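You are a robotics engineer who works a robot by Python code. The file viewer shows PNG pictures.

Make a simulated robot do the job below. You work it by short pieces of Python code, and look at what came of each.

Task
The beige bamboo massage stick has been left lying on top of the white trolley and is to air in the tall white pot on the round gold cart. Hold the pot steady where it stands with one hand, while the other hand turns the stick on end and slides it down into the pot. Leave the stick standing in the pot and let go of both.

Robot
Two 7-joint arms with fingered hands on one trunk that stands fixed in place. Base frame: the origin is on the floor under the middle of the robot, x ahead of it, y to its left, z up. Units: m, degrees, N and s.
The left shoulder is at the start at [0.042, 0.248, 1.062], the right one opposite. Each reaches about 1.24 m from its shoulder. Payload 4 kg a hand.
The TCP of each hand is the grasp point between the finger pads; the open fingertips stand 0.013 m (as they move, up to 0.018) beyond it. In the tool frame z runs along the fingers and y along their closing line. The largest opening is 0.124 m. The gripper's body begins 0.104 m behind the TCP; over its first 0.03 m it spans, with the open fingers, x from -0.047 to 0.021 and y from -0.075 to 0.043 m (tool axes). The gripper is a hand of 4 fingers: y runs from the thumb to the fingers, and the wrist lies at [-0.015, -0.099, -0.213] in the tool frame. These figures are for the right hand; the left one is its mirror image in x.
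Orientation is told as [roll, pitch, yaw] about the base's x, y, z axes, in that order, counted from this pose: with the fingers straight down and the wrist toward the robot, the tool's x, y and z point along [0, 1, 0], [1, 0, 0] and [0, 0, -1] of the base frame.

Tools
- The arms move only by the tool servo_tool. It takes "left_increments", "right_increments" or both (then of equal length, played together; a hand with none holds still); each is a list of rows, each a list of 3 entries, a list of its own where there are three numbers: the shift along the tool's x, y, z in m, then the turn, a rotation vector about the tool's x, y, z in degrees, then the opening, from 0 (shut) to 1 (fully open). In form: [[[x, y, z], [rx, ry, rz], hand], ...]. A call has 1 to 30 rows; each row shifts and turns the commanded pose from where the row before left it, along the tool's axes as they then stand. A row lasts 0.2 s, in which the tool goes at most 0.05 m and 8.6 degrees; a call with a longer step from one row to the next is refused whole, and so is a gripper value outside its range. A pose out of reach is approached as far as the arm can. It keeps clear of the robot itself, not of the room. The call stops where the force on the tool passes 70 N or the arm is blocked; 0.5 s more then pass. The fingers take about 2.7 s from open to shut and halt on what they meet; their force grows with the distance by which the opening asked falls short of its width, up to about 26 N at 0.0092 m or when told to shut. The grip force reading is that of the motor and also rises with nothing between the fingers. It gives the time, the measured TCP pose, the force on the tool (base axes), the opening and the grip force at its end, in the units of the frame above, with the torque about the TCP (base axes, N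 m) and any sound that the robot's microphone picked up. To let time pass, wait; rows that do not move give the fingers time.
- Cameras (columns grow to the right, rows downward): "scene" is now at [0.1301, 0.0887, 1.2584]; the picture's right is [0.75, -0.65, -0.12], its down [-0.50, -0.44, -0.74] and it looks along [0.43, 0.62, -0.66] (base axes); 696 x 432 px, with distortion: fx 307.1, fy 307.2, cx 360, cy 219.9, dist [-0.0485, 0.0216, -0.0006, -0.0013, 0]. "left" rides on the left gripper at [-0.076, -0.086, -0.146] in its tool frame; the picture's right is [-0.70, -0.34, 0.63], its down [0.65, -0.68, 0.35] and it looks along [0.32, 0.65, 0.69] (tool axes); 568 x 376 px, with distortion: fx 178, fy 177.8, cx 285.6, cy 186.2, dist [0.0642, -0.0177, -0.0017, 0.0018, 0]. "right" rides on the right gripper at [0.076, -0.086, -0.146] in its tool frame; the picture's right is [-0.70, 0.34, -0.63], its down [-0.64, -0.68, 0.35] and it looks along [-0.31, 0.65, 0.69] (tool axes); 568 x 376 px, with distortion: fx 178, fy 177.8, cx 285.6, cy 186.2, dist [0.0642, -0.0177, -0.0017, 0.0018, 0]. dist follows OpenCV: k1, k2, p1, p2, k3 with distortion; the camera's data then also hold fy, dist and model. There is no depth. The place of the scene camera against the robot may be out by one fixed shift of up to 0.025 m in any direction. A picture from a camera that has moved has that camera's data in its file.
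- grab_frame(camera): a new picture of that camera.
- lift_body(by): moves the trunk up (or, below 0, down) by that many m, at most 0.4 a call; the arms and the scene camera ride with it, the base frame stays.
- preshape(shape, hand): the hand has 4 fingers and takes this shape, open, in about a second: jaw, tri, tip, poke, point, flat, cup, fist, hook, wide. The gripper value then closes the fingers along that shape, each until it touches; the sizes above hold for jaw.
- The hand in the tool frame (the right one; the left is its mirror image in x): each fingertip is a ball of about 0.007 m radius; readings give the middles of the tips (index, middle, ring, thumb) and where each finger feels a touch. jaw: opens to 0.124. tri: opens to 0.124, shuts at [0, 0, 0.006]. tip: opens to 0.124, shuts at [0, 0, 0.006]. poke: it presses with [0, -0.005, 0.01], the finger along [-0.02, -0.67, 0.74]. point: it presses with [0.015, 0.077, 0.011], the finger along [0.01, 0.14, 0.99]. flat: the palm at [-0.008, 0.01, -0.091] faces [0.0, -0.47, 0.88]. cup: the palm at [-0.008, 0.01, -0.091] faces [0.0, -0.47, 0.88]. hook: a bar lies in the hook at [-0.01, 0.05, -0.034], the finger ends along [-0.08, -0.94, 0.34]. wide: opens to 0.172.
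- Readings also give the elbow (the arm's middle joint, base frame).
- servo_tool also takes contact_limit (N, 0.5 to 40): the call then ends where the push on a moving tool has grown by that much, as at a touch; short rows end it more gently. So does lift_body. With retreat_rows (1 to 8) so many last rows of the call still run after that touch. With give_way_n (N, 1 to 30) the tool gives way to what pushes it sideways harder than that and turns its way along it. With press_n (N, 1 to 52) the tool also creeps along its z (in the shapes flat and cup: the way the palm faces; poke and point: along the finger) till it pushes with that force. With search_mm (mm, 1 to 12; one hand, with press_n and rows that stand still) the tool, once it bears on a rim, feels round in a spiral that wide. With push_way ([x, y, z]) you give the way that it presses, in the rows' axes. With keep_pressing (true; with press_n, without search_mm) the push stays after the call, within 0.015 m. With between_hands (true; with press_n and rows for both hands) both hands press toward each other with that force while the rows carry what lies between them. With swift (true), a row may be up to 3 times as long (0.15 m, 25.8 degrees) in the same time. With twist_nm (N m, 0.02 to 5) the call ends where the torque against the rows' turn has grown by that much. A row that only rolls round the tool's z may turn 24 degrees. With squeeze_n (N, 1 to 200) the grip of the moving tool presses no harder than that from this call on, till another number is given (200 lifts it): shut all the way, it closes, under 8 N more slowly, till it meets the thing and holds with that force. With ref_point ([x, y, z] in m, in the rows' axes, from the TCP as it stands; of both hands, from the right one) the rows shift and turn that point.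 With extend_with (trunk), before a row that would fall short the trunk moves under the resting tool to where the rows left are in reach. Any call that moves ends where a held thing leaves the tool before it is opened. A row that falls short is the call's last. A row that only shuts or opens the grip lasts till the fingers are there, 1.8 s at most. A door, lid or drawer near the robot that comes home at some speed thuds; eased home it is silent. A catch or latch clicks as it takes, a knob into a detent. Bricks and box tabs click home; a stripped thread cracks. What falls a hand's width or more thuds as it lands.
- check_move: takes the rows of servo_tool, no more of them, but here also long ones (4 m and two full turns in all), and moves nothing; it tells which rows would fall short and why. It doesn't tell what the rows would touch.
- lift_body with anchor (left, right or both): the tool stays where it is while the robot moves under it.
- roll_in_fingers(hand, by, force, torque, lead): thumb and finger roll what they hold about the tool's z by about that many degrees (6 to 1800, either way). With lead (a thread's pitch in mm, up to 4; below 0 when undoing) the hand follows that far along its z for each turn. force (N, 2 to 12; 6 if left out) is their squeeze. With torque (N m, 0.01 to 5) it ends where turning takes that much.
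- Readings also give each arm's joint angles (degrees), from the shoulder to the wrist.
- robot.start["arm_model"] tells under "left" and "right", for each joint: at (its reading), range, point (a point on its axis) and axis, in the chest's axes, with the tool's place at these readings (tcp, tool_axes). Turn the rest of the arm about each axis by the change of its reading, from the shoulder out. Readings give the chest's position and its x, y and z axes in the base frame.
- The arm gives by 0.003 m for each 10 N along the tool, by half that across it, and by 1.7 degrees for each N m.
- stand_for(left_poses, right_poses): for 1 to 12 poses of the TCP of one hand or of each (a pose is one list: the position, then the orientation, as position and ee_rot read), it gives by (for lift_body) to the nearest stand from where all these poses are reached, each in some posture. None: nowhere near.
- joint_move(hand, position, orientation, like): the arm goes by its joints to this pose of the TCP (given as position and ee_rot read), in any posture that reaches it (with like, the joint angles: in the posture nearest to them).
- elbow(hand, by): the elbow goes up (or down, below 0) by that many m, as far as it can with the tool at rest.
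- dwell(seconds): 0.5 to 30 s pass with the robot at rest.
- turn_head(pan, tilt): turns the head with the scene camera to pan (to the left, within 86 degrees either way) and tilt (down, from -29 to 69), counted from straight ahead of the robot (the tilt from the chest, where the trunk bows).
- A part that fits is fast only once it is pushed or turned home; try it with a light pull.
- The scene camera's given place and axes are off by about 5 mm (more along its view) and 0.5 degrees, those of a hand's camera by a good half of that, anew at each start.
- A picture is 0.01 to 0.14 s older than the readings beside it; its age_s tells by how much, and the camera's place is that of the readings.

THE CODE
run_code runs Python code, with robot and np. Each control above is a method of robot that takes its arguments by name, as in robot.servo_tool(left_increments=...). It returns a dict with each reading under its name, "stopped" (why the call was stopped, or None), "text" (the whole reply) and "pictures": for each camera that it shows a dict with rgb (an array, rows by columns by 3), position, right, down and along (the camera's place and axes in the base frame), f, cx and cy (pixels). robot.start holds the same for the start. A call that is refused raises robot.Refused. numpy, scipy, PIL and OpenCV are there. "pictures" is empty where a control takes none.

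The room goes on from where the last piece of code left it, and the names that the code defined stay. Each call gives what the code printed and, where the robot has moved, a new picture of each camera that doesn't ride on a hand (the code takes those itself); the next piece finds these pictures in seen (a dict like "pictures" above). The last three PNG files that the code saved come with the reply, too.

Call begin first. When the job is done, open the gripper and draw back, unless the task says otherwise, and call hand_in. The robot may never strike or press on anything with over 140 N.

Request:
begin()

```text
The code runs in /workdir/runs/start0.
clock: 0.0
left_position: [0.5332, 0.5806, 0.8674]
left_ee_rot: [-0.1, 0.1, 0.0]
left_force: [-0.5, -0.1, 0.2]
left_moment: [0.0, 0.0, -0.01]
left_gripper_width: 0.1236
left_grip_force: 0.0
left_shape: jaw
left_fingertips: [[-0.0083, 0.0688, 0.0047], [0.0083, 0.0687, 0.0051], [0.026, 0.0706, -0.0002], [-0.0002, -0.0682, 0.0014]]
left_joint angles: [3.2, 59.9, 30.6, 126.2, 63.1, -90.5, 17.7]
left_elbow: [0.0493, 0.7082, 0.815]
right_position: [0.6318, 0.0062, 0.8809]
right_ee_rot: [0.0, 0.2, 0.0]
right_force: [0.7, 0.7, -0.3]
right_moment: [0.01, 0.0, -0.01]
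right_gripper_width: 0.1235
right_grip_force: 0.1
right_shape: jaw
right_fingertips: [[0.008, 0.0686, 0.0051], [-0.0089, 0.069, 0.0053], [-0.0262, 0.0696, -0.0002], [0.0007, -0.0685, 0.0004]]
right_joint angles: [70.0, 22.2, -54.4, 122.9, 36.0, -114.9, 67.6]
right_elbow: [0.4856, -0.4147, 0.8431]
trunk travel left (down, up): [-0.225, 0.253]
chest position: [0.0059, 0.0033, 1.0654]
chest axes: [[0.9876, -0.0005, -0.157], [0.0, 1.0, -0.0031], [0.157, 0.0031, 0.9876]]
head pan, tilt: [49.7, 35.5]
at 0 s; pictures: scene
```

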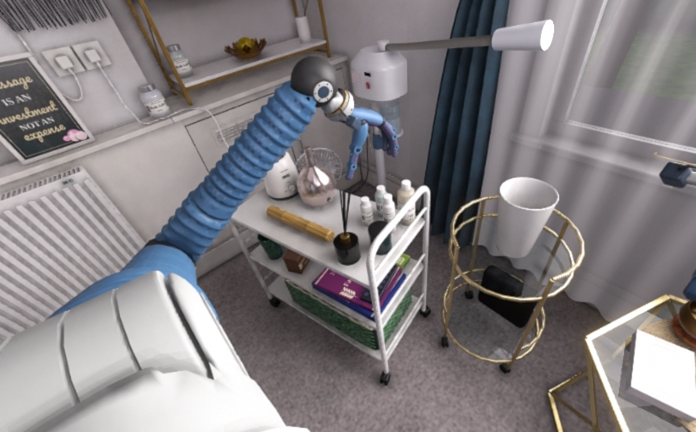

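```python
import numpy as np, cv2, os
from PIL import Image
print(robot.start.keys())
for k,v in robot.start.items():
    if k not in ('pictures','text'): print(k, v)
P={}
for c in ['scene','left','right']:
    r=robot.grab_frame(camera=c)
    p=r['pictures'][c]; P[c]=p
    print(c,{k:v for k,v in p.items() if k!='rgb'})
    Image.fromarray(p['rgb']).resize((p['rgb'].shape[1]*2,p['rgb'].shape[0]*2),Image.LANCZOS).save(c+'.png')
```

```text
dict_keys(['stopped', 'text', 'clock', 'left_position', 'left_ee_rot', 'left_force', 'left_moment', 'left_gripper_width', 'left_grip_force', 'left_shape', 'left_fingertips', 'left_joint angles', 'left_elbow', 'right_position', 'right_ee_rot', 'right_force', 'right_moment', 'right_gripper_width', 'right_grip_force', 'right_shape', 'right_fingertips', 'right_joint angles', 'right_elbow', 'trunk travel left (down, up)', 'chest position', 'chest axes', 'head pan, tilt', 'pictures', 'arm_model'])
stopped None
clock 0.0
left_position [0.5332, 0.5806, 0.8674]
left_ee_rot [-0.1, 0.1, 0.0]
left_force [-0.5, -0.1, 0.2]
left_moment [0.0, 0.0, -0.01]
left_gripper_width 0.1236
left_grip_force 0.0
left_shape jaw
left_fingertips [[-0.0083, 0.0688, 0.0047], [0.0083, 0.0687, 0.0051], [0.026, 0.0706, -0.0002], [-0.0002, -0.0682, 0.0014]]
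left_joint angles [3.2, 59.9, 30.6, 126.2, 63.1, -90.5, 17.7]
left_elbow [0.0493, 0.7082, 0.815]
right_position [0.6318, 0.0062, 0.8809]
right_ee_rot [0.0, 0.2, 0.0]
right_force [0.7, 0.7, -0.3]
right_moment [0.01, 0.0, -0.01]
right_gripper_width 0.1235
right_grip_force 0.1
right_shape jaw
right_fingertips [[0.008, 0.0686, 0.0051], [-0.0089, 0.069, 0.0053], [-0.0262, 0.0696, -0.0002], [0.0007, -0.0685, 0.0004]]
right_joint angles [70.0, 22.2, -54.4, 122.9, 36.0, -114.9, 67.6]
right_elbow [0.4856, -0.4147, 0.8431]
trunk travel left (down, up) [-0.225, 0.253]
chest position [0.0059, 0.0033, 1.0654]
chest axes [[0.9876, -0.0005, -0.157], [0.0, 1.0, -0.0031], [0.157, 0.0031, 0.9876]]
head pan, tilt [49.7, 35.5]
arm_model {'left': {'at': [3.24, 59.89, 30.59, 126.22, 63.08, -90.45, 17.69], 'range': [[-66.0, 170.0], [-23.0, 147.0], [-147.0, 147.0], [2.0, 144.0], [-164.0, 164.0], [-115.0, 115.0], [-172.0, 172.0]], 'point': [[0.0353, 0.1594, 0.002], [0.0353, 0.2447, 0.0023], [0.04, 0.3799, -0.0754], [0.0813, 0.7047, -0.2387], [0.2006, 0.6886, -0.1365], [0.4141, 0.5883, 0.0892], [0.4538, 0.5886, 0.0511]], 'axis': [[0.0005, -1.0, -0.0031], [0.9982, 0.0003, 0.0606], [-0.03, -0.8667, 0.498], [0.5533, -0.4293, -0.7138], [-0.6539, 0.307, -0.6915], [-0.2096, -0.9517, -0.2244], [-0.7218, -0.0042, 0.6921]], 'slides': [False, False, False, False, False, False, False], 'tcp': [0.546, 0.5745, -0.1056], 'tool_axes': [[-0.0008, 1.0, 0.0053], [0.9871, 0.0, 0.1599], [0.1599, 0.0053, -0.9871]]}, 'right': {'at': [70.02, 22.22, -54.38, 122.92, 36.04, -114.94, 67.61], 'range': [[-66.0, 170.0], [-23.0, 147.0], [-147.0, 147.0], [2.0, 144.0], [-164.0, 164.0], [-115.0, 115.0], [-172.0, 172.0]], 'point': [[0.0355, -0.1661, 0.001], [0.0355, -0.2514, 0.0007], [0.1715, -0.3102, -0.0483], [0.5064, -0.4199, -0.1462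], [0.5327, -0.2882, -0.0632], [0.5112, -0.0155, 0.1149], [0.5509, -0.0152, 0.0768]], 'axis': [[0.0005, -1.0, -0.0031], [-0.338, 0.0028, -0.9412], [0.8714, -0.3768, -0.314], [0.0677, -0.5417, 0.8378], [-0.0659, 0.8355, 0.5455], [0.6405, -0.3838, 0.6652], [0.7216, 0.0042, -0.6923]], 'slides': [False, False, False, False, False, False, False], 'tcp': [0.643, 0.0007, -0.0797], 'tool_axes': [[-0.0009, 1.0, 0.0051], [0.9872, 0.0001, 0.1596], [0.1596, 0.0052, -0.9872]]}}
scene {'position': array([0.1301, 0.0887, 1.2584]), 'right': array([ 0.7532, -0.6471, -0.1177]), 'down': array([-0.4984, -0.4448, -0.7442]), 'along': array([ 0.4292,  0.6192, -0.6576]), 'f': 307.1, 'cx': 360.0, 'cy': 219.9, 'fy': 307.2, 'dist': array([-0.0485,  0.0216, -0.0006, -0.0013,  0.    ]), 'model': 'radial', 'age_s': 0.031}
left {'position': array([0.4461, 0.5047, 1.014 ]), 'right': array([-0.3381, -0.6973, -0.6321]), 'down': array([-0.6821,  0.6443, -0.3458]), 'along': array([ 0.6484,  0.3143, -0.6934]), 'f': 178.0, 'cx': 285.6, 'cy': 186.2, 'fy': 177.8, 'dist': array([ 0.0642, -0.0177, -0.0017,  0.0018,  0.    ]), 'model': 'radial', 'age_s': 0.025}
right {'position': array([0.546 , 0.0827, 1.0268]), 'right': array([ 0.3372, -0.6967,  0.6332]), 'down': array([-0.6822, -0.6444, -0.3455]), 'along': array([ 0.6488, -0.3155, -0.6926]), 'f': 178.0, 'cx': 285.6, 'cy': 186.2, 'fy': 177.8, 'dist': array([ 0.0642, -0.0177, -0.0017,  0.0018,  0.    ]), 'model': 'radial', 'age_s': 0.014}
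at 0 s; pictures: scene.png, left.png, right.png
```

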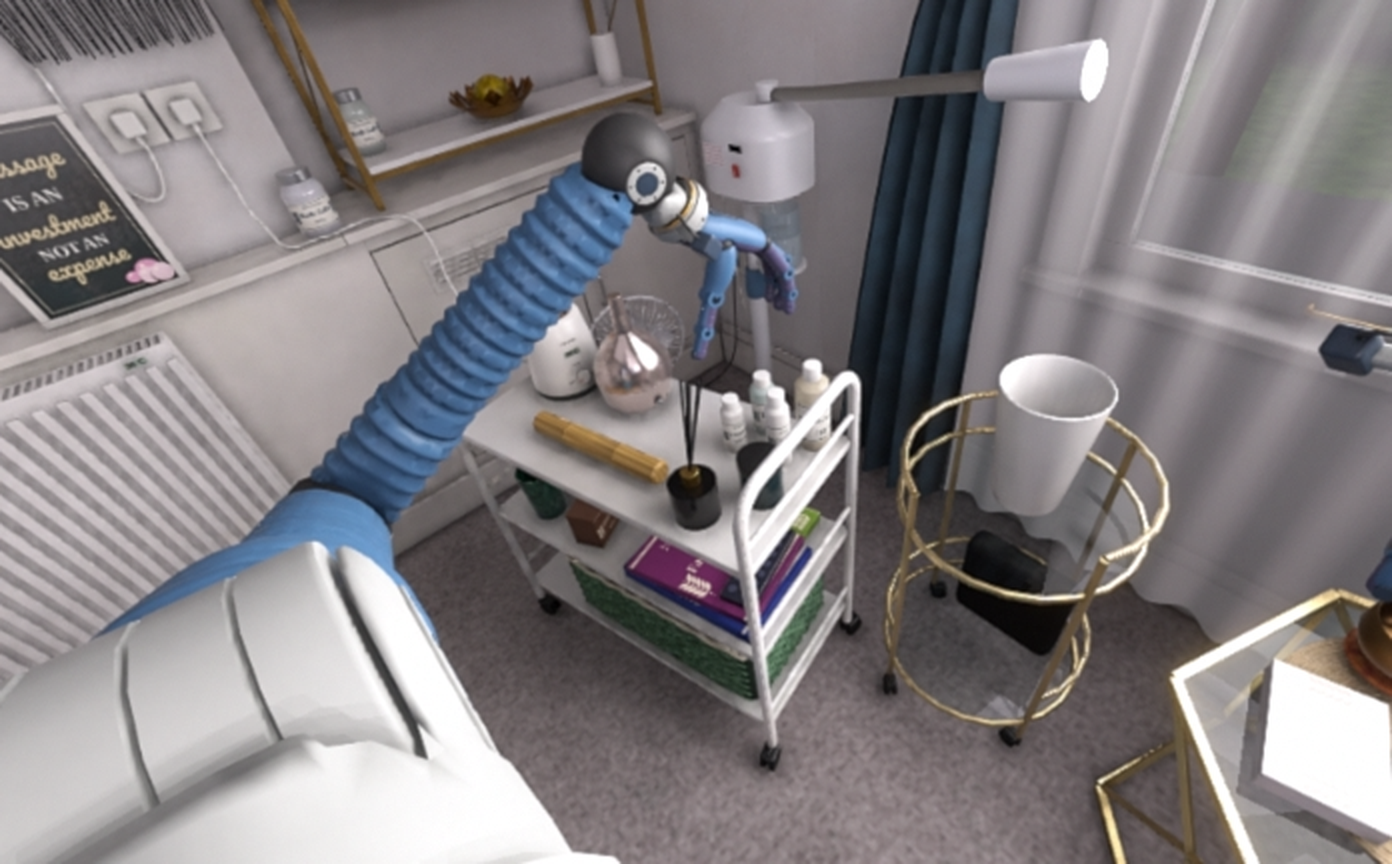

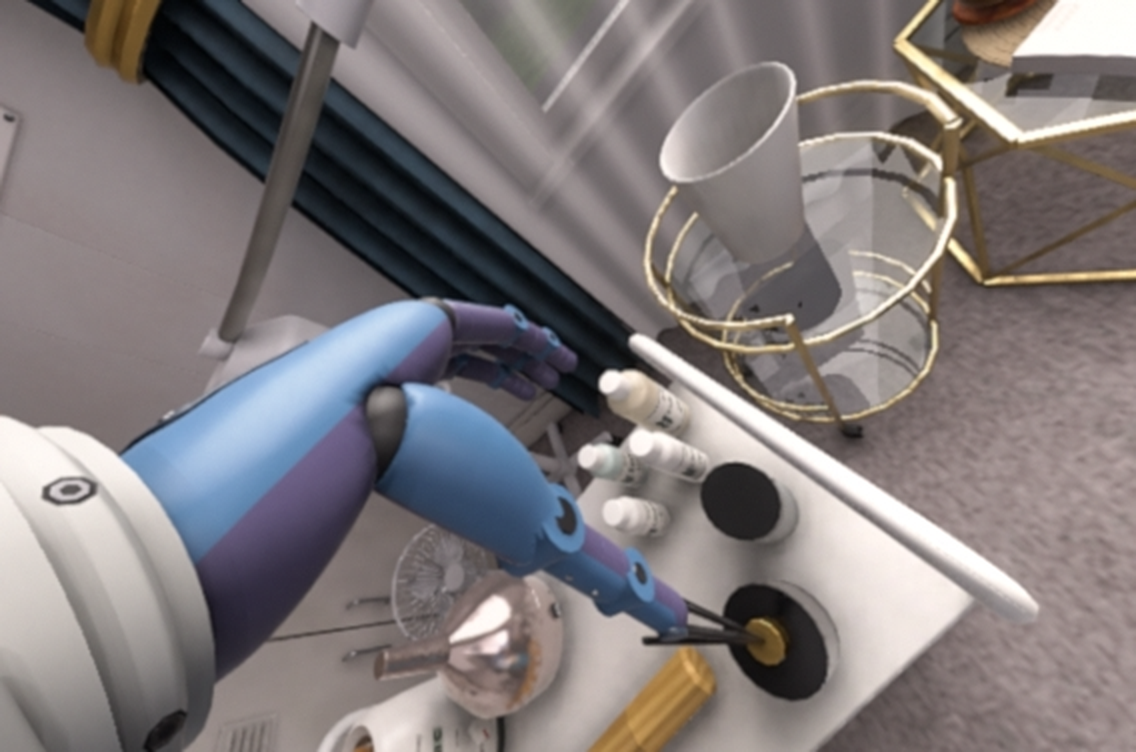

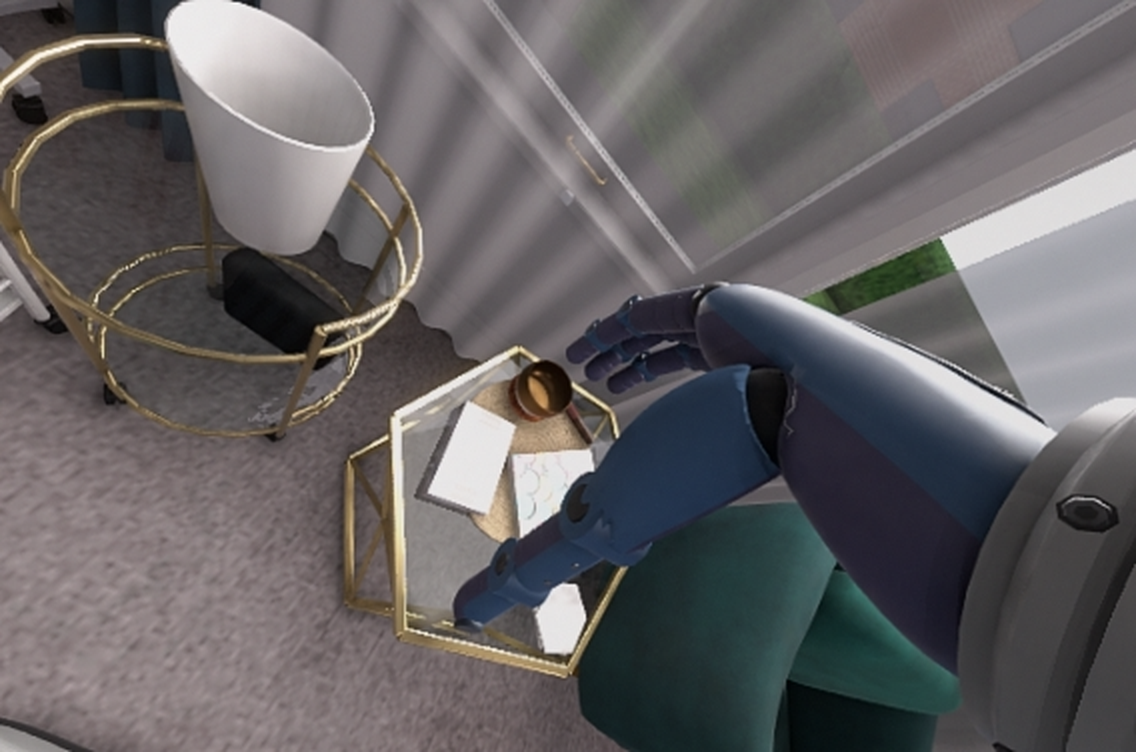

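```python
from scipy.spatial.transform import Rotation as Rot
from PIL import ImageDraw
def K(p): return np.array([[p['f'],0,p['cx']],[0,p.get('fy',p['f']),p['cy']],[0,0,1.]])
def Rc(p): return np.array([p['right'],p['down'],p['along']],float)
def ray(p,u,v):
    x=cv2.undistortPointsIter(np.array([[[u,v]]],float),K(p),np.array(p['dist'],float),None,None,(3,100,1e-9))[0,0]
    d=Rc(p).T@np.array([x[0],x[1],1.]); return np.array(p['position'],float),d/np.linalg.norm(d)
def proj(p,X):
    X=np.atleast_2d(np.array(X,float)); c=(X-p['position'])@Rc(p).T
    uv,_=cv2.projectPoints(c,np.zeros(3),np.zeros(3),K(p),np.array(p['dist'],float)); return uv[:,0]
def tri(*obs):
    A=np.zeros((3,3));b=np.zeros(3);rs=[ray(*o) for o in obs]
    for o,d in rs:
        M=np.eye(3)-np.outer(d,d);A+=M;b+=M@o
    X=np.linalg.solve(A,b)
    return X,[round(float(np.linalg.norm(np.cross(X-o,d))),4) for o,d in rs]
def onz(p,u,v,z):
    o,d=ray(p,u,v); return o+d*(z-o[2])/d[2]
def crop(p,box,name,s=6,pts=None,step=10):
    x0,y0,x1,y1=box
    im=Image.fromarray(p['rgb']).crop(box).resize(((x1-x0)*s,(y1-y0)*s),Image.BICUBIC)
    d=ImageDraw.Draw(im)
    for x in range((x0//step+1)*step,x1,step):
        X=(x-x0+.5)*s; d.line([X,0,X,6],fill=(255,0,0)); 
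        if x%(2*step)==0: d.text((X-8,7),str(x),fill=(255,0,0))
    for y in range((y0//step+1)*step,y1,step):
        Y=(y-y0+.5)*s; d.line([0,Y,6,Y],fill=(255,0,0)); 
        if y%(2*step)==0: d.text((8,Y-5),str(y),fill=(255,0,0))
    if pts is not None:
        for u,v in pts:
            X=(u-x0+.5)*s;Y=(v-y0+.5)*s; d.ellipse([X-1.5,Y-1.5,X+1.5,Y+1.5],fill=(0,255,0))
    im.save(name)
np.set_printoptions(precision=4,suppress=True)
crop(P['scene'],(220,140,440,300),'a.png',6)
crop(P['scene'],(430,160,610,330),'b.png',6)
crop(P['left'],(280,160,530,376),'c.png',5)
```

```text
at 0 s; pictures: a.png, b.png, c.png
```

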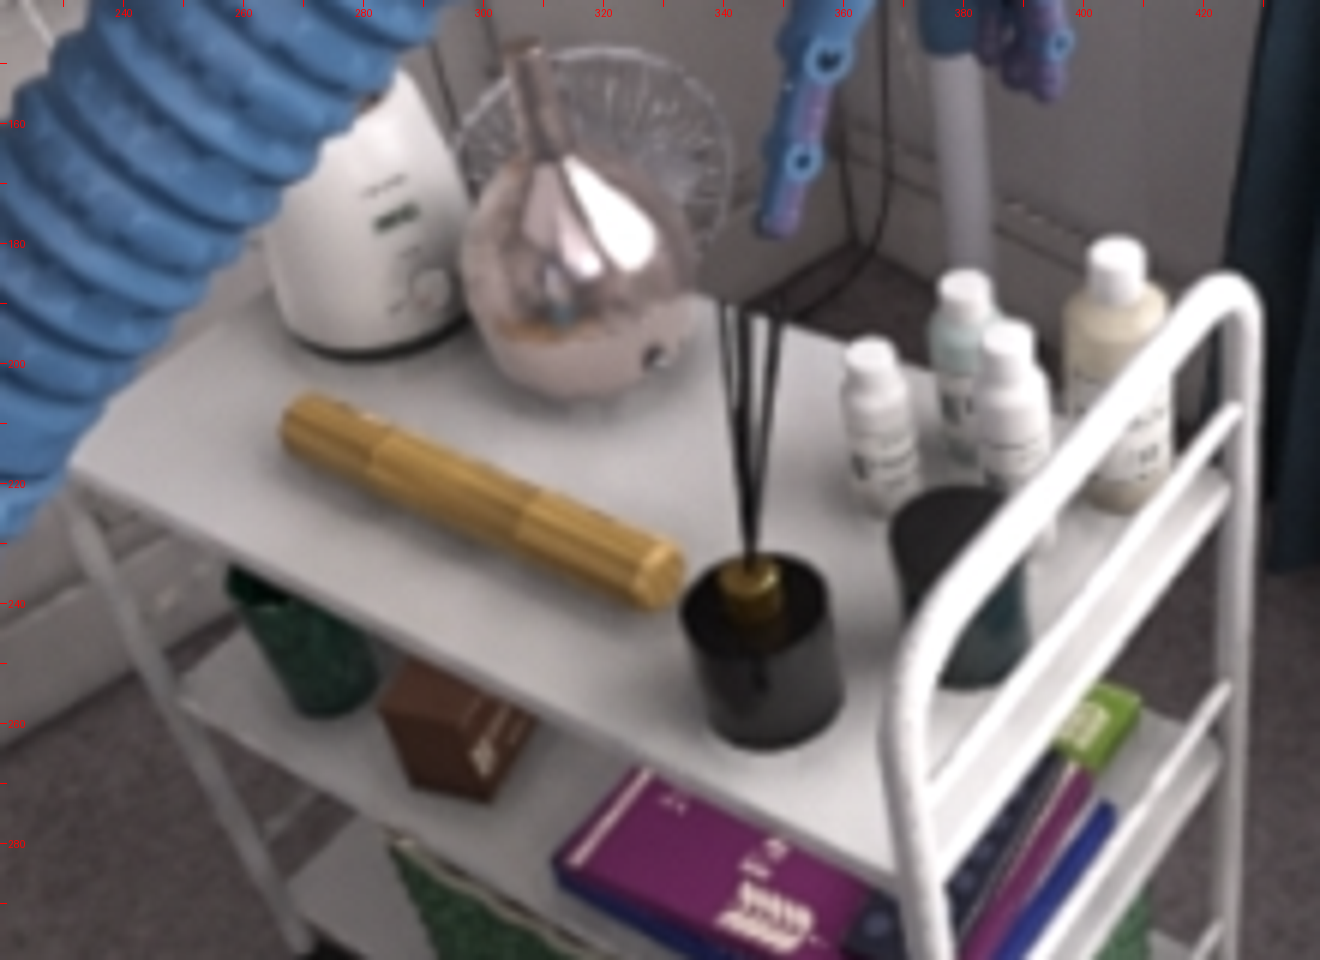

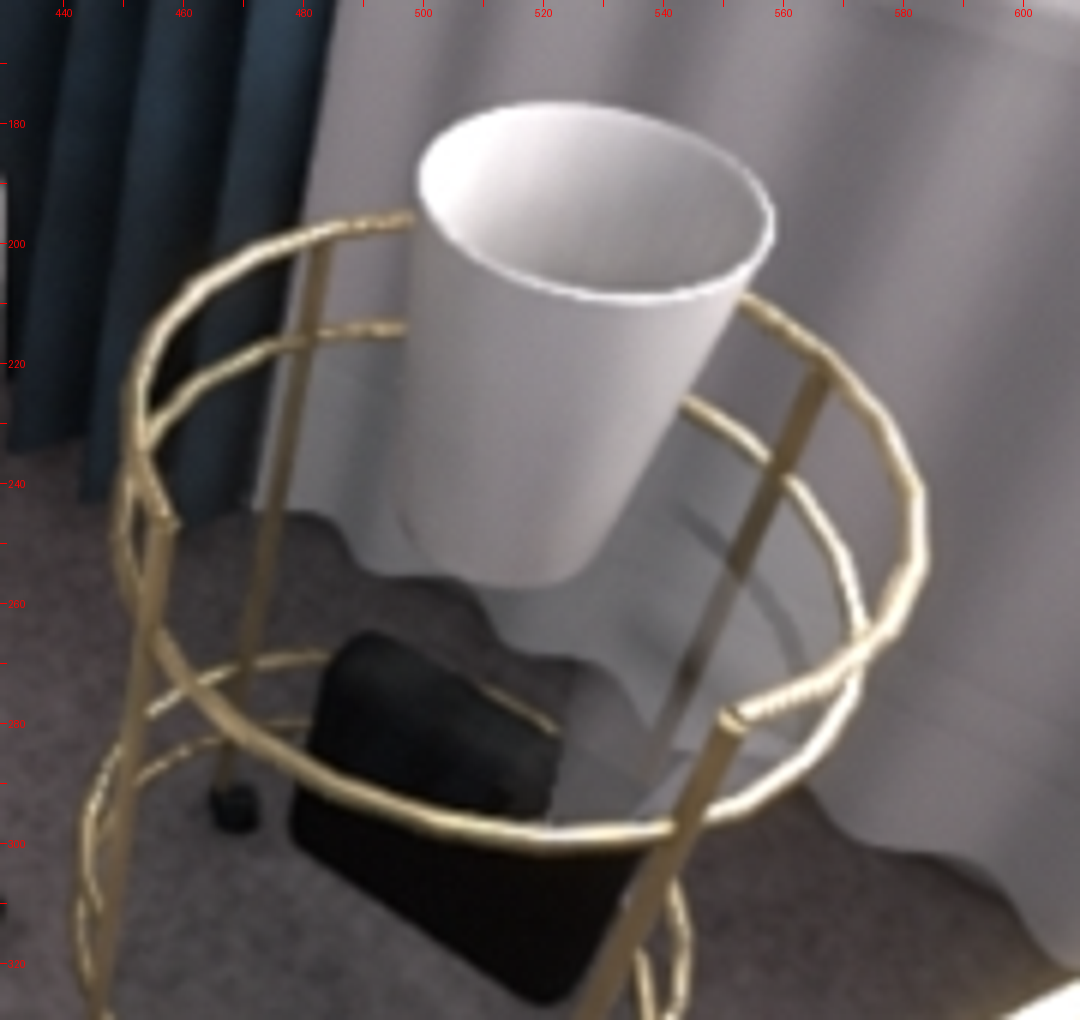

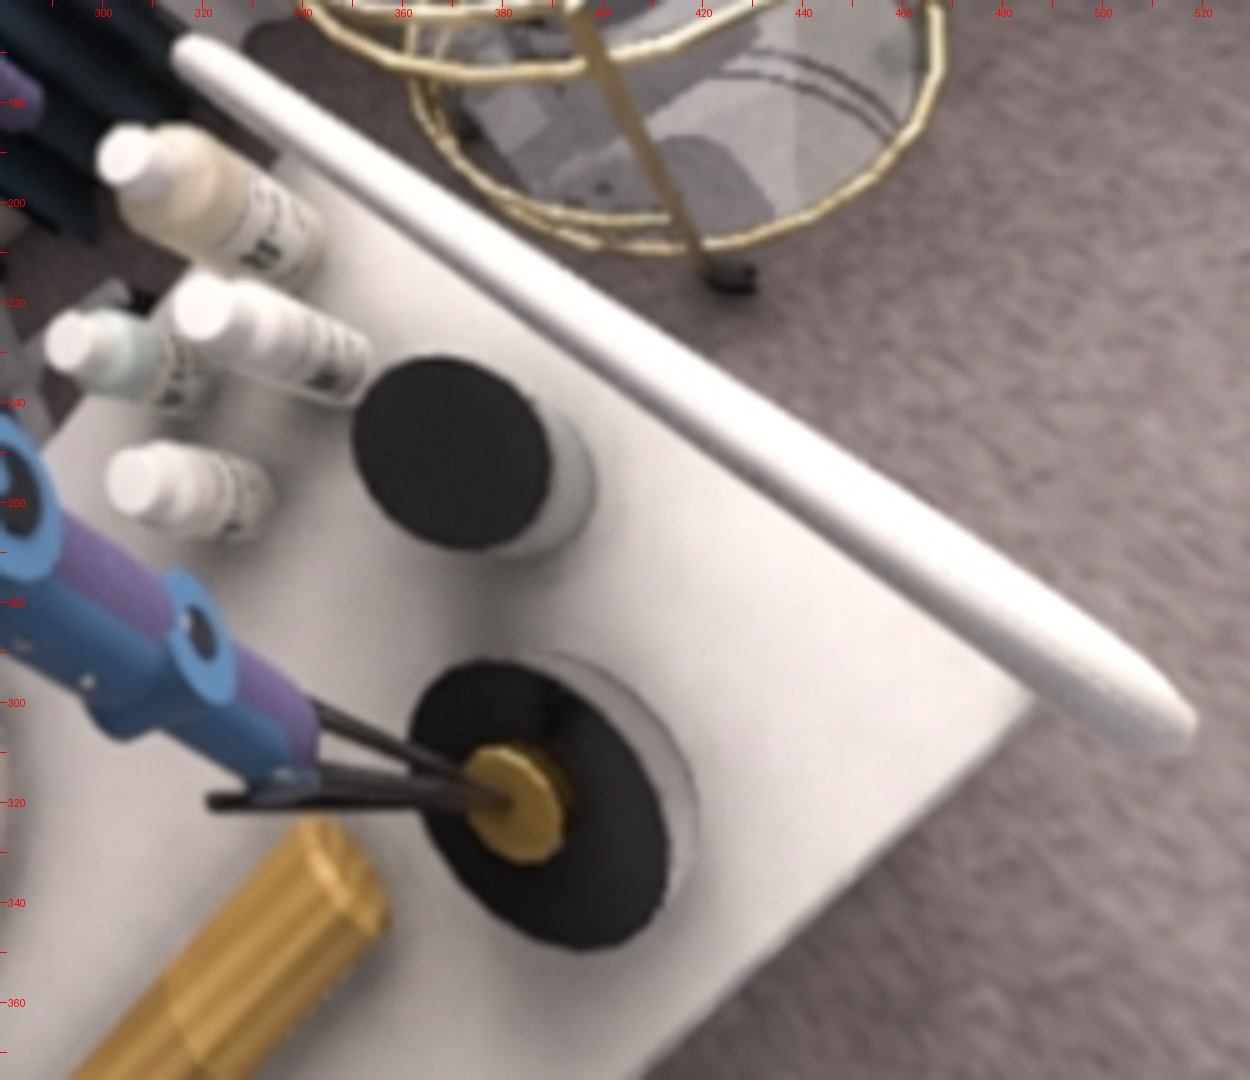

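```python
S,L,Rr=P['scene'],P['left'],P['right']
def pa(x,y): return (220+x/6-.5,140+y/6-.5)
def pc(x,y): return (280+x/5-.5,160+y/5-.5)
for n,a,c in [('stick end',(660,575),(345,875)),('reed gold',(750,572),(513,803)),('bottle small',(868,352),(135,482)),('green',(965,285),(72,343)),('tall',(1115,252),(125,158)),('mid',(1008,335),(200,308)),('black lid',(960,535),(452,452))]:
    print(n,tri((S,*pa(*a)),(L,*pc(*c))))
crop(P['left'],(310,20,490,190),'a.png',6)
crop(P['right'],(0,0,220,225),'b.png',5)
```

```text
stick end (array([0.4394, 0.7054, 0.6187]), [0.0022, 0.0022])
reed gold (array([0.4389, 0.6155, 0.6817]), [0.0019, 0.0019])
bottle small (array([0.5615, 0.6696, 0.7086]), [0.0015, 0.0015])
green (array([0.6199, 0.6634, 0.7191]), [0.0006, 0.0006])
tall (array([0.6512, 0.592 , 0.7522]), [0.0027, 0.0027])
mid (array([0.5898, 0.6016, 0.7356]), [0.0012, 0.0012])
black lid (array([0.5241, 0.5712, 0.6731]), [0.0007, 0.0007])
at 0 s; pictures: a.png, b.png
```

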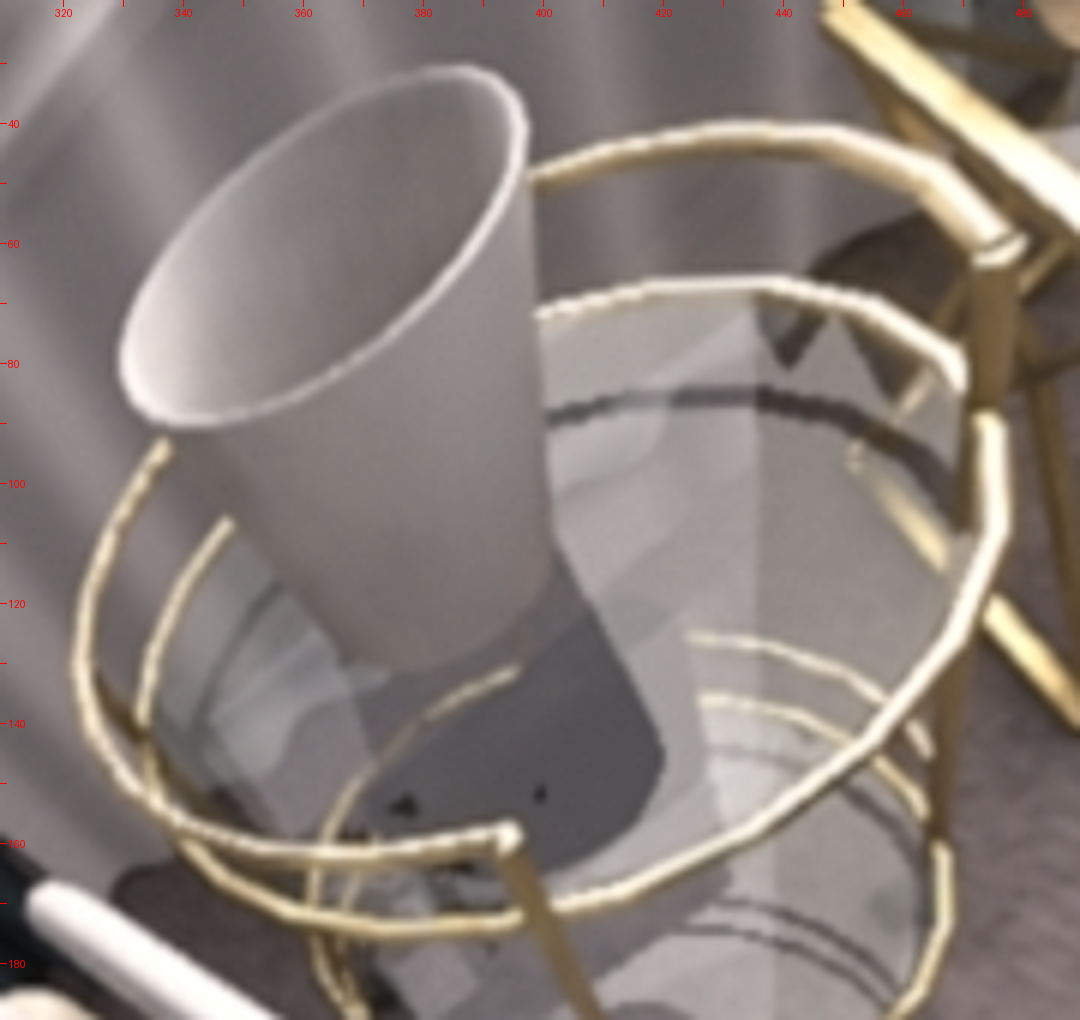

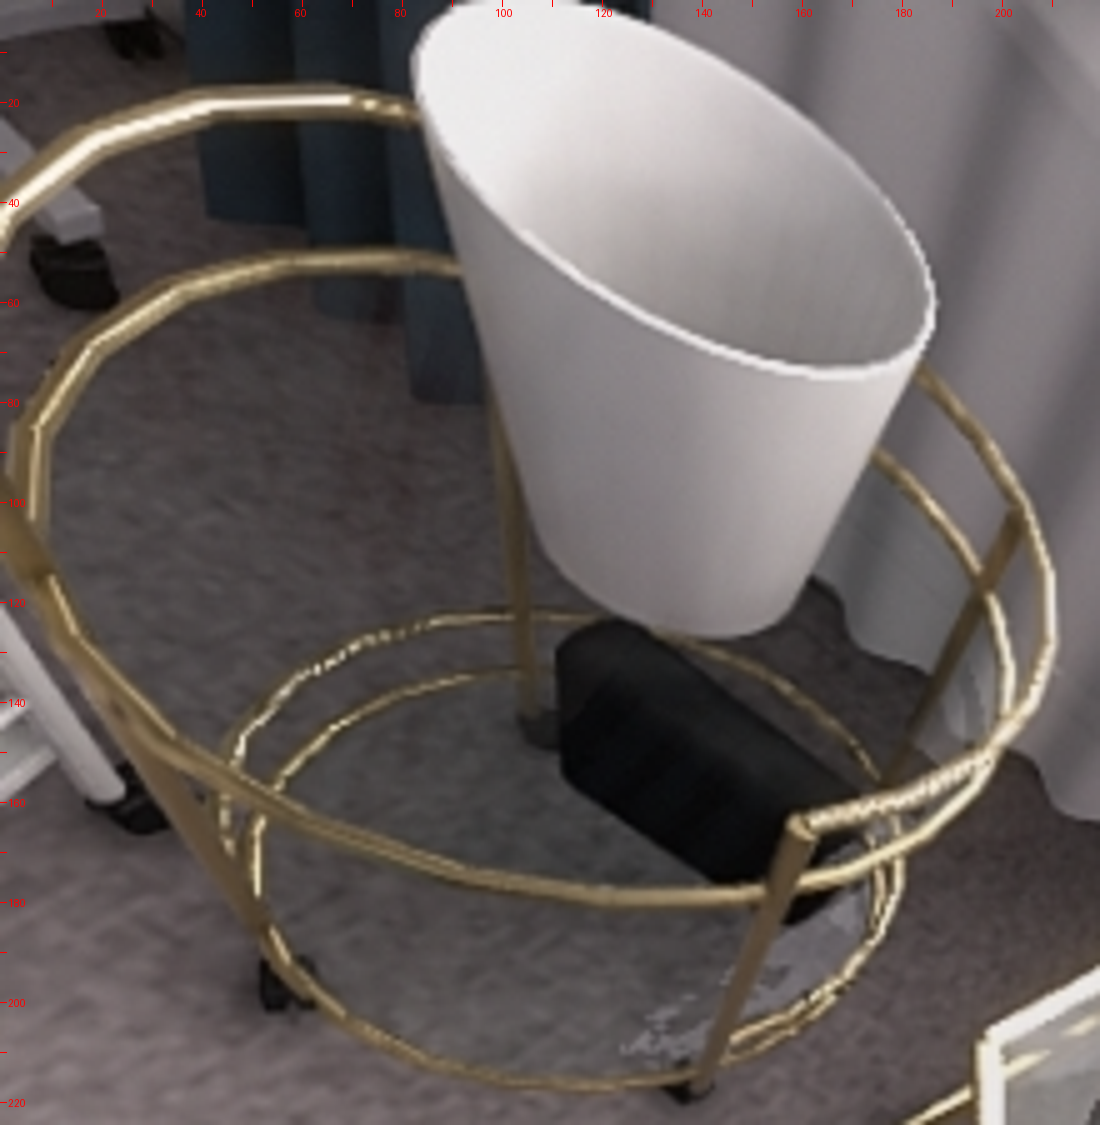

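```python
from scipy.optimize import least_squares
def ps(x,y): return (430+x/6-.5,160+y/6-.5)
def pl(x,y): return (310+x/6-.5,20+y/6-.5)
def pr(x,y): return (x/5-.5,y/5-.5)
rimS=[ps(*q) for q in [(418,180),(445,130),(500,107),(560,101),(640,110),(720,145),(765,190),(776,225),(755,268),(700,297),(630,304),(540,289),(460,246)]]
rimL=[pl(*q) for q in [(119,360),(140,290),(200,210),(290,130),(380,80),(460,65),(510,85),(528,130),(515,200),(460,280),(380,352),(280,408),(190,427),(140,410)]]
rimR=[pr(*q) for q in [(412,70),(430,20),(620,12),(720,60),(820,135),(900,220),(936,300),(918,358),(840,380),(740,367),(620,310),(520,238),(440,145)]]
def circ(c,r,n=360):
    t=np.linspace(0,2*np.pi,n); return np.c_[c[0]+r*np.cos(t),c[1]+r*np.sin(t),np.full(n,c[2])]
def fitc(obs,x0):
    def f(x):
        res=[]
        for p,pts in obs:
            for u,v in pts:
                o,d=ray(p,u,v); X=o+d*(x[2]-o[2])/d[2]
                res.append((np.hypot(*(X[:2]-x[:2]))-x[3])*abs(d[2]))
        return np.array(res)
    s=least_squares(f,x0); return s.x,np.abs(s.fun).max(),s.fun.std()
for o in [[(S,rimS),(L,rimL),(Rr,rimR)],[(L,rimL),(Rr,rimR)],[(S,rimS),(L,rimL)],[(S,rimS),(Rr,rimR)]]:
    print(fitc(o,[.8,.3,.8,.07]))
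bS=[ps(*q) for q in [(398,510),(420,548),(460,577),(520,587),(570,580),(600,550)]]
bL=[pl(*q) for q in [(345,655),(400,668),(460,655),(520,615),(550,565)]]
bR=[pr(*q) for q in [(545,555),(590,600),(650,628),(720,638),(775,625),(800,595)]]
print(fitc([(S,bS),(L,bL),(Rr,bR)],[.8,.3,.6,.05]))
print('post R',tri((S,*ps(733,718)),(L,*pl(1000,250)),(Rr,*pr(800,826))))
print('post L',tri((S,*ps(165,520)),(L,*pl(508,835))))
print('post far R',tri((S,*ps(825,365)),(Rr,*pr(1018,510))))
print('steamer',tri((S,385,47),(L,116,167)))
print('steamer head',tri((S,494,40),(L,166,13)))
print('reed top',tri((S,*pa(745,305)),(L,*pc(215,802))))
print('handle far',tri((S,*pa(1225,285)),(L,*pc(195,55))))
print('handle near',tri((S,*pa(915,680)),(L,*pc(1160,725))))
print('stick far',onz(S,*pa(300,420),0.619), onz(S,*pa(660,575),0.619))
print('diffuser top',tri((S,*pa(527,48)),(L,190,332)))
for q in [(72,465),(880,880),(700,297)]: print(onz(S,*pa(*q),0.6))
```

```text
(array([0.8659, 0.3366, 0.7128, 0.0752]), np.float64(0.00663136037084183), np.float64(0.0031411031957748986))
(array([0.8645, 0.3356, 0.7102, 0.0745]), np.float64(0.003318038846560298), np.float64(0.0017988082247163602))
(array([0.862 , 0.3377, 0.7157, 0.0752]), np.float64(0.0061987784774207), np.float64(0.0036525413110777014))
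(array([0.8611, 0.3321, 0.7204, 0.0741]), np.float64(0.004111600709592822), np.float64(0.002173390506244375))
(array([0.8631, 0.3351, 0.5109, 0.0523]), np.float64(0.0032789029461960722), np.float64(0.0017179772924280276))
post R (array([0.7495, 0.1817, 0.5803]), [0.0045, 0.004, 0.0006])
post L (array([0.6798, 0.4207, 0.5873]), [0.0029, 0.0029])
post far R (array([0.9736, 0.2416, 0.5976]), [0.0019, 0.0019])
steamer (array([1.0153, 1.0092, 0.9769]), [0.0115, 0.0115])
steamer head (array([1.0001, 0.5713, 1.0333]), [0.0095, 0.0095])
reed top (array([0.4623, 0.6214, 0.8169]), [0.0021, 0.0021])
handle far (array([0.6814, 0.5505, 0.7351]), [0.0032, 0.0032])
handle near (array([0.4174, 0.4828, 0.7267]), [0.0041, 0.0041])
stick far [0.3692 0.972  0.619 ] [0.4383 0.7073 0.619 ]
diffuser top (array([0.5447, 0.9169, 0.7964]), [0.0041, 0.0041])
[0.258 1.07  0.6  ]
[0.4001 0.4977 0.6   ]
[0.6132 0.9085 0.6   ]
at 0 s; pictures: none, as the robot has not moved
```

```python
R0=np.array([[0,1,0],[1,0,0],[0,0,-1.]]).T
def e2R(e): return Rot.from_euler('xyz',e,degrees=True).as_matrix()@R0
def R2e(R): return Rot.from_matrix(R@R0.T).as_euler('xyz',degrees=True)
st=dict(robot.start)
def upd(r):
    for k,v in r.items():
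        if k not in('pictures',): st[k]=v
    return r
def pose(h): return np.array(st[h+'_position'],float),e2R(st[h+'_ee_rot'])
grip={'left':1.0,'right':1.0}
def mkrows(p0,Ra,p1,Rb,g,ds=0.03,da=6,n=None):
    rv=Rot.from_matrix(Ra.T@Rb).as_rotvec()
    if n is None: n=max(1,int(np.ceil(max(np.linalg.norm(p1-p0)/ds,np.degrees(np.linalg.norm(rv))/da))))
    rows=[];R=Ra
    for i in range(n):
        rows.append([(R.T@(p1-p0)/n).tolist(),np.degrees(rv/n).tolist(),float(g)])
        R=R@Rot.from_rotvec(rv/n).as_matrix()
    return rows
def show(h=None):
    for hh in ([h] if h else ['left','right']):
        print(hh,'p',st[hh+'_position'],'e',st[hh+'_ee_rot'],'F',st[hh+'_force'],'M',st[hh+'_moment'],'w',st[hh+'_gripper_width'],'gf',st[hh+'_grip_force'],'\n   q',st[hh+'_joint angles'],'elb',st[hh+'_elbow'])
    print('   stopped',st['stopped'],'t',st['clock'],'chest',st['chest position'])
def go(h,p1=None,R1=None,g=None,ds=0.03,da=6,**kw):
    p0,Ra=pose(h)
    p1=p0 if p1 is None else np.array(p1,float); R1=Ra if R1 is None else R1
    if g is not None: grip[h]=g
    rows=mkrows(p0,Ra,p1,R1,grip[h],ds,da)
    for i in range(0,len(rows),30):
        r=upd(robot.servo_tool(**{h+'_increments':rows[i:i+30]},**kw))
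        if r['stopped']: break
    show(h); return r
def chk(h,wps):
    p0,Ra=pose(h); rows=[]
    for p1,R1 in wps:
        rows+=mkrows(p0,Ra,np.array(p1,float),R1,grip[h],0.1,20); p0,Ra=np.array(p1,float),R1
    r=robot.check_move(**{h+'_increments':rows}); print(r['text']); return r
def snap(c,name=None,s=2):
    p=robot.grab_frame(camera=c)['pictures'][c]
    if name: Image.fromarray(p['rgb']).resize((p['rgb'].shape[1]*s,p['rgb'].shape[0]*s),Image.LANCZOS).save(name)
    return p
def side(h,az,pitch):
    a,b=np.radians([az,pitch]); z=np.array([np.cos(a)*np.cos(b),np.sin(a)*np.cos(b),-np.sin(b)])
    up=np.array([np.cos(a)*np.sin(b),np.sin(a)*np.sin(b),np.cos(b)])
    x=up if h=='right' else -up
    return np.c_[x,np.cross(z,x),z]
AM=robot.start['arm_model']
def fk(h,q,cp=None,ca=None):
    m=AM[h]; cp=np.array(st['chest position'] if cp is None else cp); C=np.array(st['chest axes'] if ca is None else ca).T
    R=np.eye(3);t=np.zeros(3);pts=[]
    for i in range(7):
        p=np.array(m['point'][i]);a=np.array(m['axis'][i]);a=a/np.linalg.norm(a)
        pts.append(R@p+t)
        Ri=Rot.from_rotvec(a*np.radians(q[i]-m['at'][i])).as_matrix()
        t=R@(p-Ri@p)+t; R=R@Ri
    tcp=R@np.array(m['tcp'])+t; T=R@np.array(m['tool_axes']).T
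    return cp+C@tcp,C@T,np.array(pts)@C.T+cp
for h in ['left','right']: print(fk(h,st[h+'_joint angles']))
for az in [60,75,90]:
  for pt in [10,25]:
    print(az,pt); chk('right',[((0.864-0.15*np.cos(np.radians(az)),0.336-0.15*np.sin(np.radians(az)),0.75),side('right',az,pt)),((0.864,0.336,0.65),side('right',az,pt))])
chk('left',[((0.42,0.78,0.88),e2R([0,0,15])),((0.43,0.74,0.62),e2R([20,0,15]))])
```

```text
(array([0.5283, 0.5774, 0.8733]), array([[-0.0004,  1.    ,  0.0013],
       [ 1.    ,  0.0004,  0.002 ],
       [ 0.0021,  0.0013, -1.    ]]), array([[0.0411, 0.1627, 1.0613],
       [0.0411, 0.248 , 1.0614],
       [0.0335, 0.383 , 0.9835],
       [0.0485, 0.7073, 0.8148],
       [0.1825, 0.6915, 0.8969],
       [0.4289, 0.5918, 1.0865],
       [0.4621, 0.592 , 1.0426]]))
(array([0.6285, 0.0037, 0.8855]), array([[-0.0004,  1.    ,  0.0028],
       [ 1.    ,  0.0004,  0.0023],
       [ 0.0023,  0.0028, -1.    ]]), array([[ 0.0411, -0.1628,  1.0613],
       [ 0.0411, -0.2481,  1.0613],
       [ 0.1677, -0.3071,  0.9917],
       [ 0.483 , -0.4171,  0.8426],
       [ 0.5221, -0.2852,  0.92  ],
       [ 0.5289, -0.0119,  1.0984],
       [ 0.5621, -0.0117,  1.0545]]))
60 10
every row is in reach
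right fingertips at the last pose, as now bent (base frame): [[0.927, 0.306, 0.66], [0.926, 0.303, 0.643], [0.923, 0.296, 0.627], [0.805, 0.37, 0.653]]
60 25
every row is in reach
right fingertips at the last pose, as now bent (base frame): [[0.928, 0.308, 0.658], [0.925, 0.301, 0.643], [0.92, 0.291, 0.629], [0.805, 0.37, 0.652]]
75 10
every row is in reach
right fingertips at the last pose, as now bent (base frame): [[0.933, 0.323, 0.66], [0.932, 0.32, 0.644], [0.931, 0.312, 0.628], [0.798, 0.354, 0.653]]
75 25
every row is in reach
right fingertips at the last pose, as now bent (base frame): [[0.933, 0.325, 0.658], [0.931, 0.318, 0.643], [0.929, 0.306, 0.629], [0.798, 0.354, 0.652]]
90 10
every row is in reach
right fingertips at the last pose, as now bent (base frame): [[0.933, 0.342, 0.66], [0.933, 0.339, 0.643], [0.934, 0.331, 0.628], [0.795, 0.336, 0.653]]
90 25
every row is in reach
right fingertips at the last pose, as now bent (base frame): [[0.933, 0.343, 0.658], [0.934, 0.336, 0.643], [0.935, 0.324, 0.63], [0.795, 0.336, 0.652]]
every row is in reach
left fingertips at the last pose, as now bent (base frame): [[0.497, 0.751, 0.615], [0.493, 0.767, 0.621], [0.49, 0.781, 0.632], [0.362, 0.722, 0.622]]
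at 0 s; pictures: scene
```

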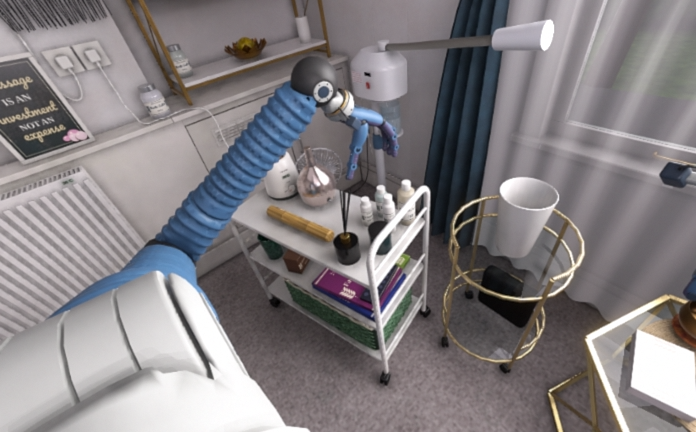

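```python
go('left',(0.51,0.60,0.91))
L1=snap('left')
go('left',(0.42,0.76,0.90),e2R([0,0,15]))
L2=snap('left','left.png')
```

```text
left p [0.5097, 0.5992, 0.9112] e [-0.1, 0.1, 0.0] F [0.7, -0.7, 0.3] M [0.02, -0.02, -0.02] w 0.1236 gf 0.0 
   q [3.3, 60.8, 36.9, 126.2, 67.4, -94.9, 16.2] elb [0.0508, 0.712, 0.8252]
   stopped None t 1.5 chest [0.0059, 0.0033, 1.0654]
left p [0.4204, 0.7603, 0.8985] e [-0.1, -0.1, 14.8] F [0.1, -0.1, -0.3] M [-0.01, 0.02, 0.01] w 0.1236 gf 0.0 
   q [-5.0, 52.1, 57.8, 119.2, 60.7, -101.3, 6.0] elb [-0.0097, 0.6778, 0.7699]
   stopped None t 3.4 chest [0.0054, 0.0038, 1.0654]
at 3 s; pictures: scene, left.png
```

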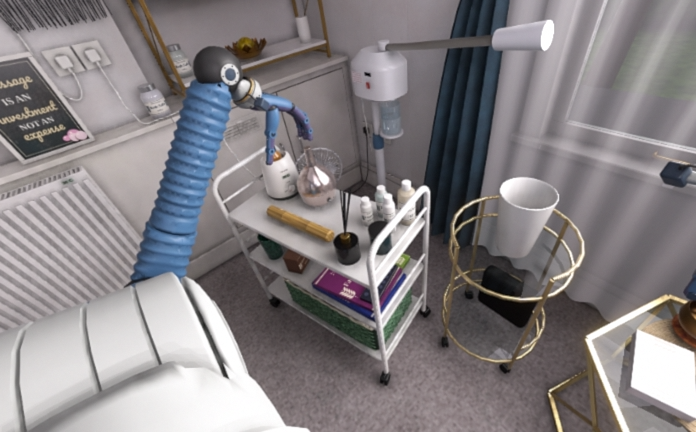

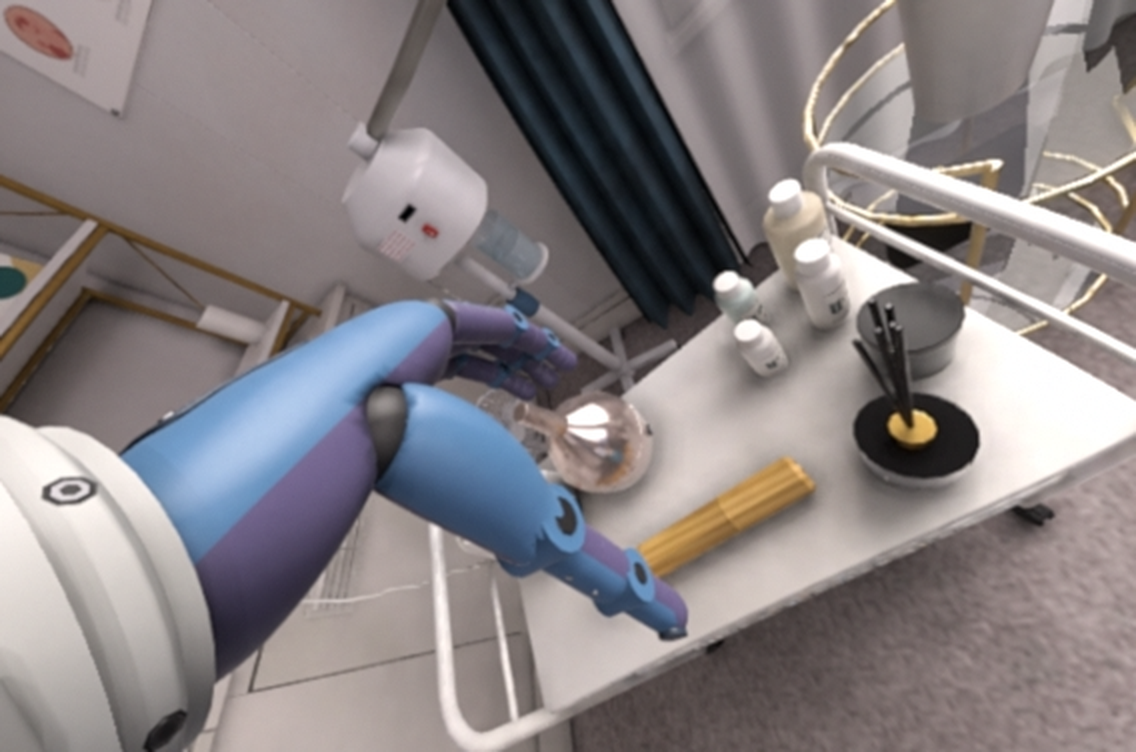

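```python
S2=seen['scene']
go('left',(0.33,0.92,0.86),e2R([0,0,30]))
L3=snap('left','left.png')
crop(L2,(300,130,520,320),'a.png',6)
```

```text
left p [0.3274, 0.92, 0.863] e [-0.2, 0.0, 30.0] F [0.0, 0.9, -0.6] M [-0.01, 0.0, 0.01] w 0.1236 gf 0.1 
   q [-9.1, 48.4, 70.0, 106.3, 52.4, -98.7, -2.8] elb [-0.0444, 0.6592, 0.7526]
   stopped None t 5.3 chest [0.0052, 0.004, 1.0661]
at 5 s; pictures: scene, left.png, a.png
```

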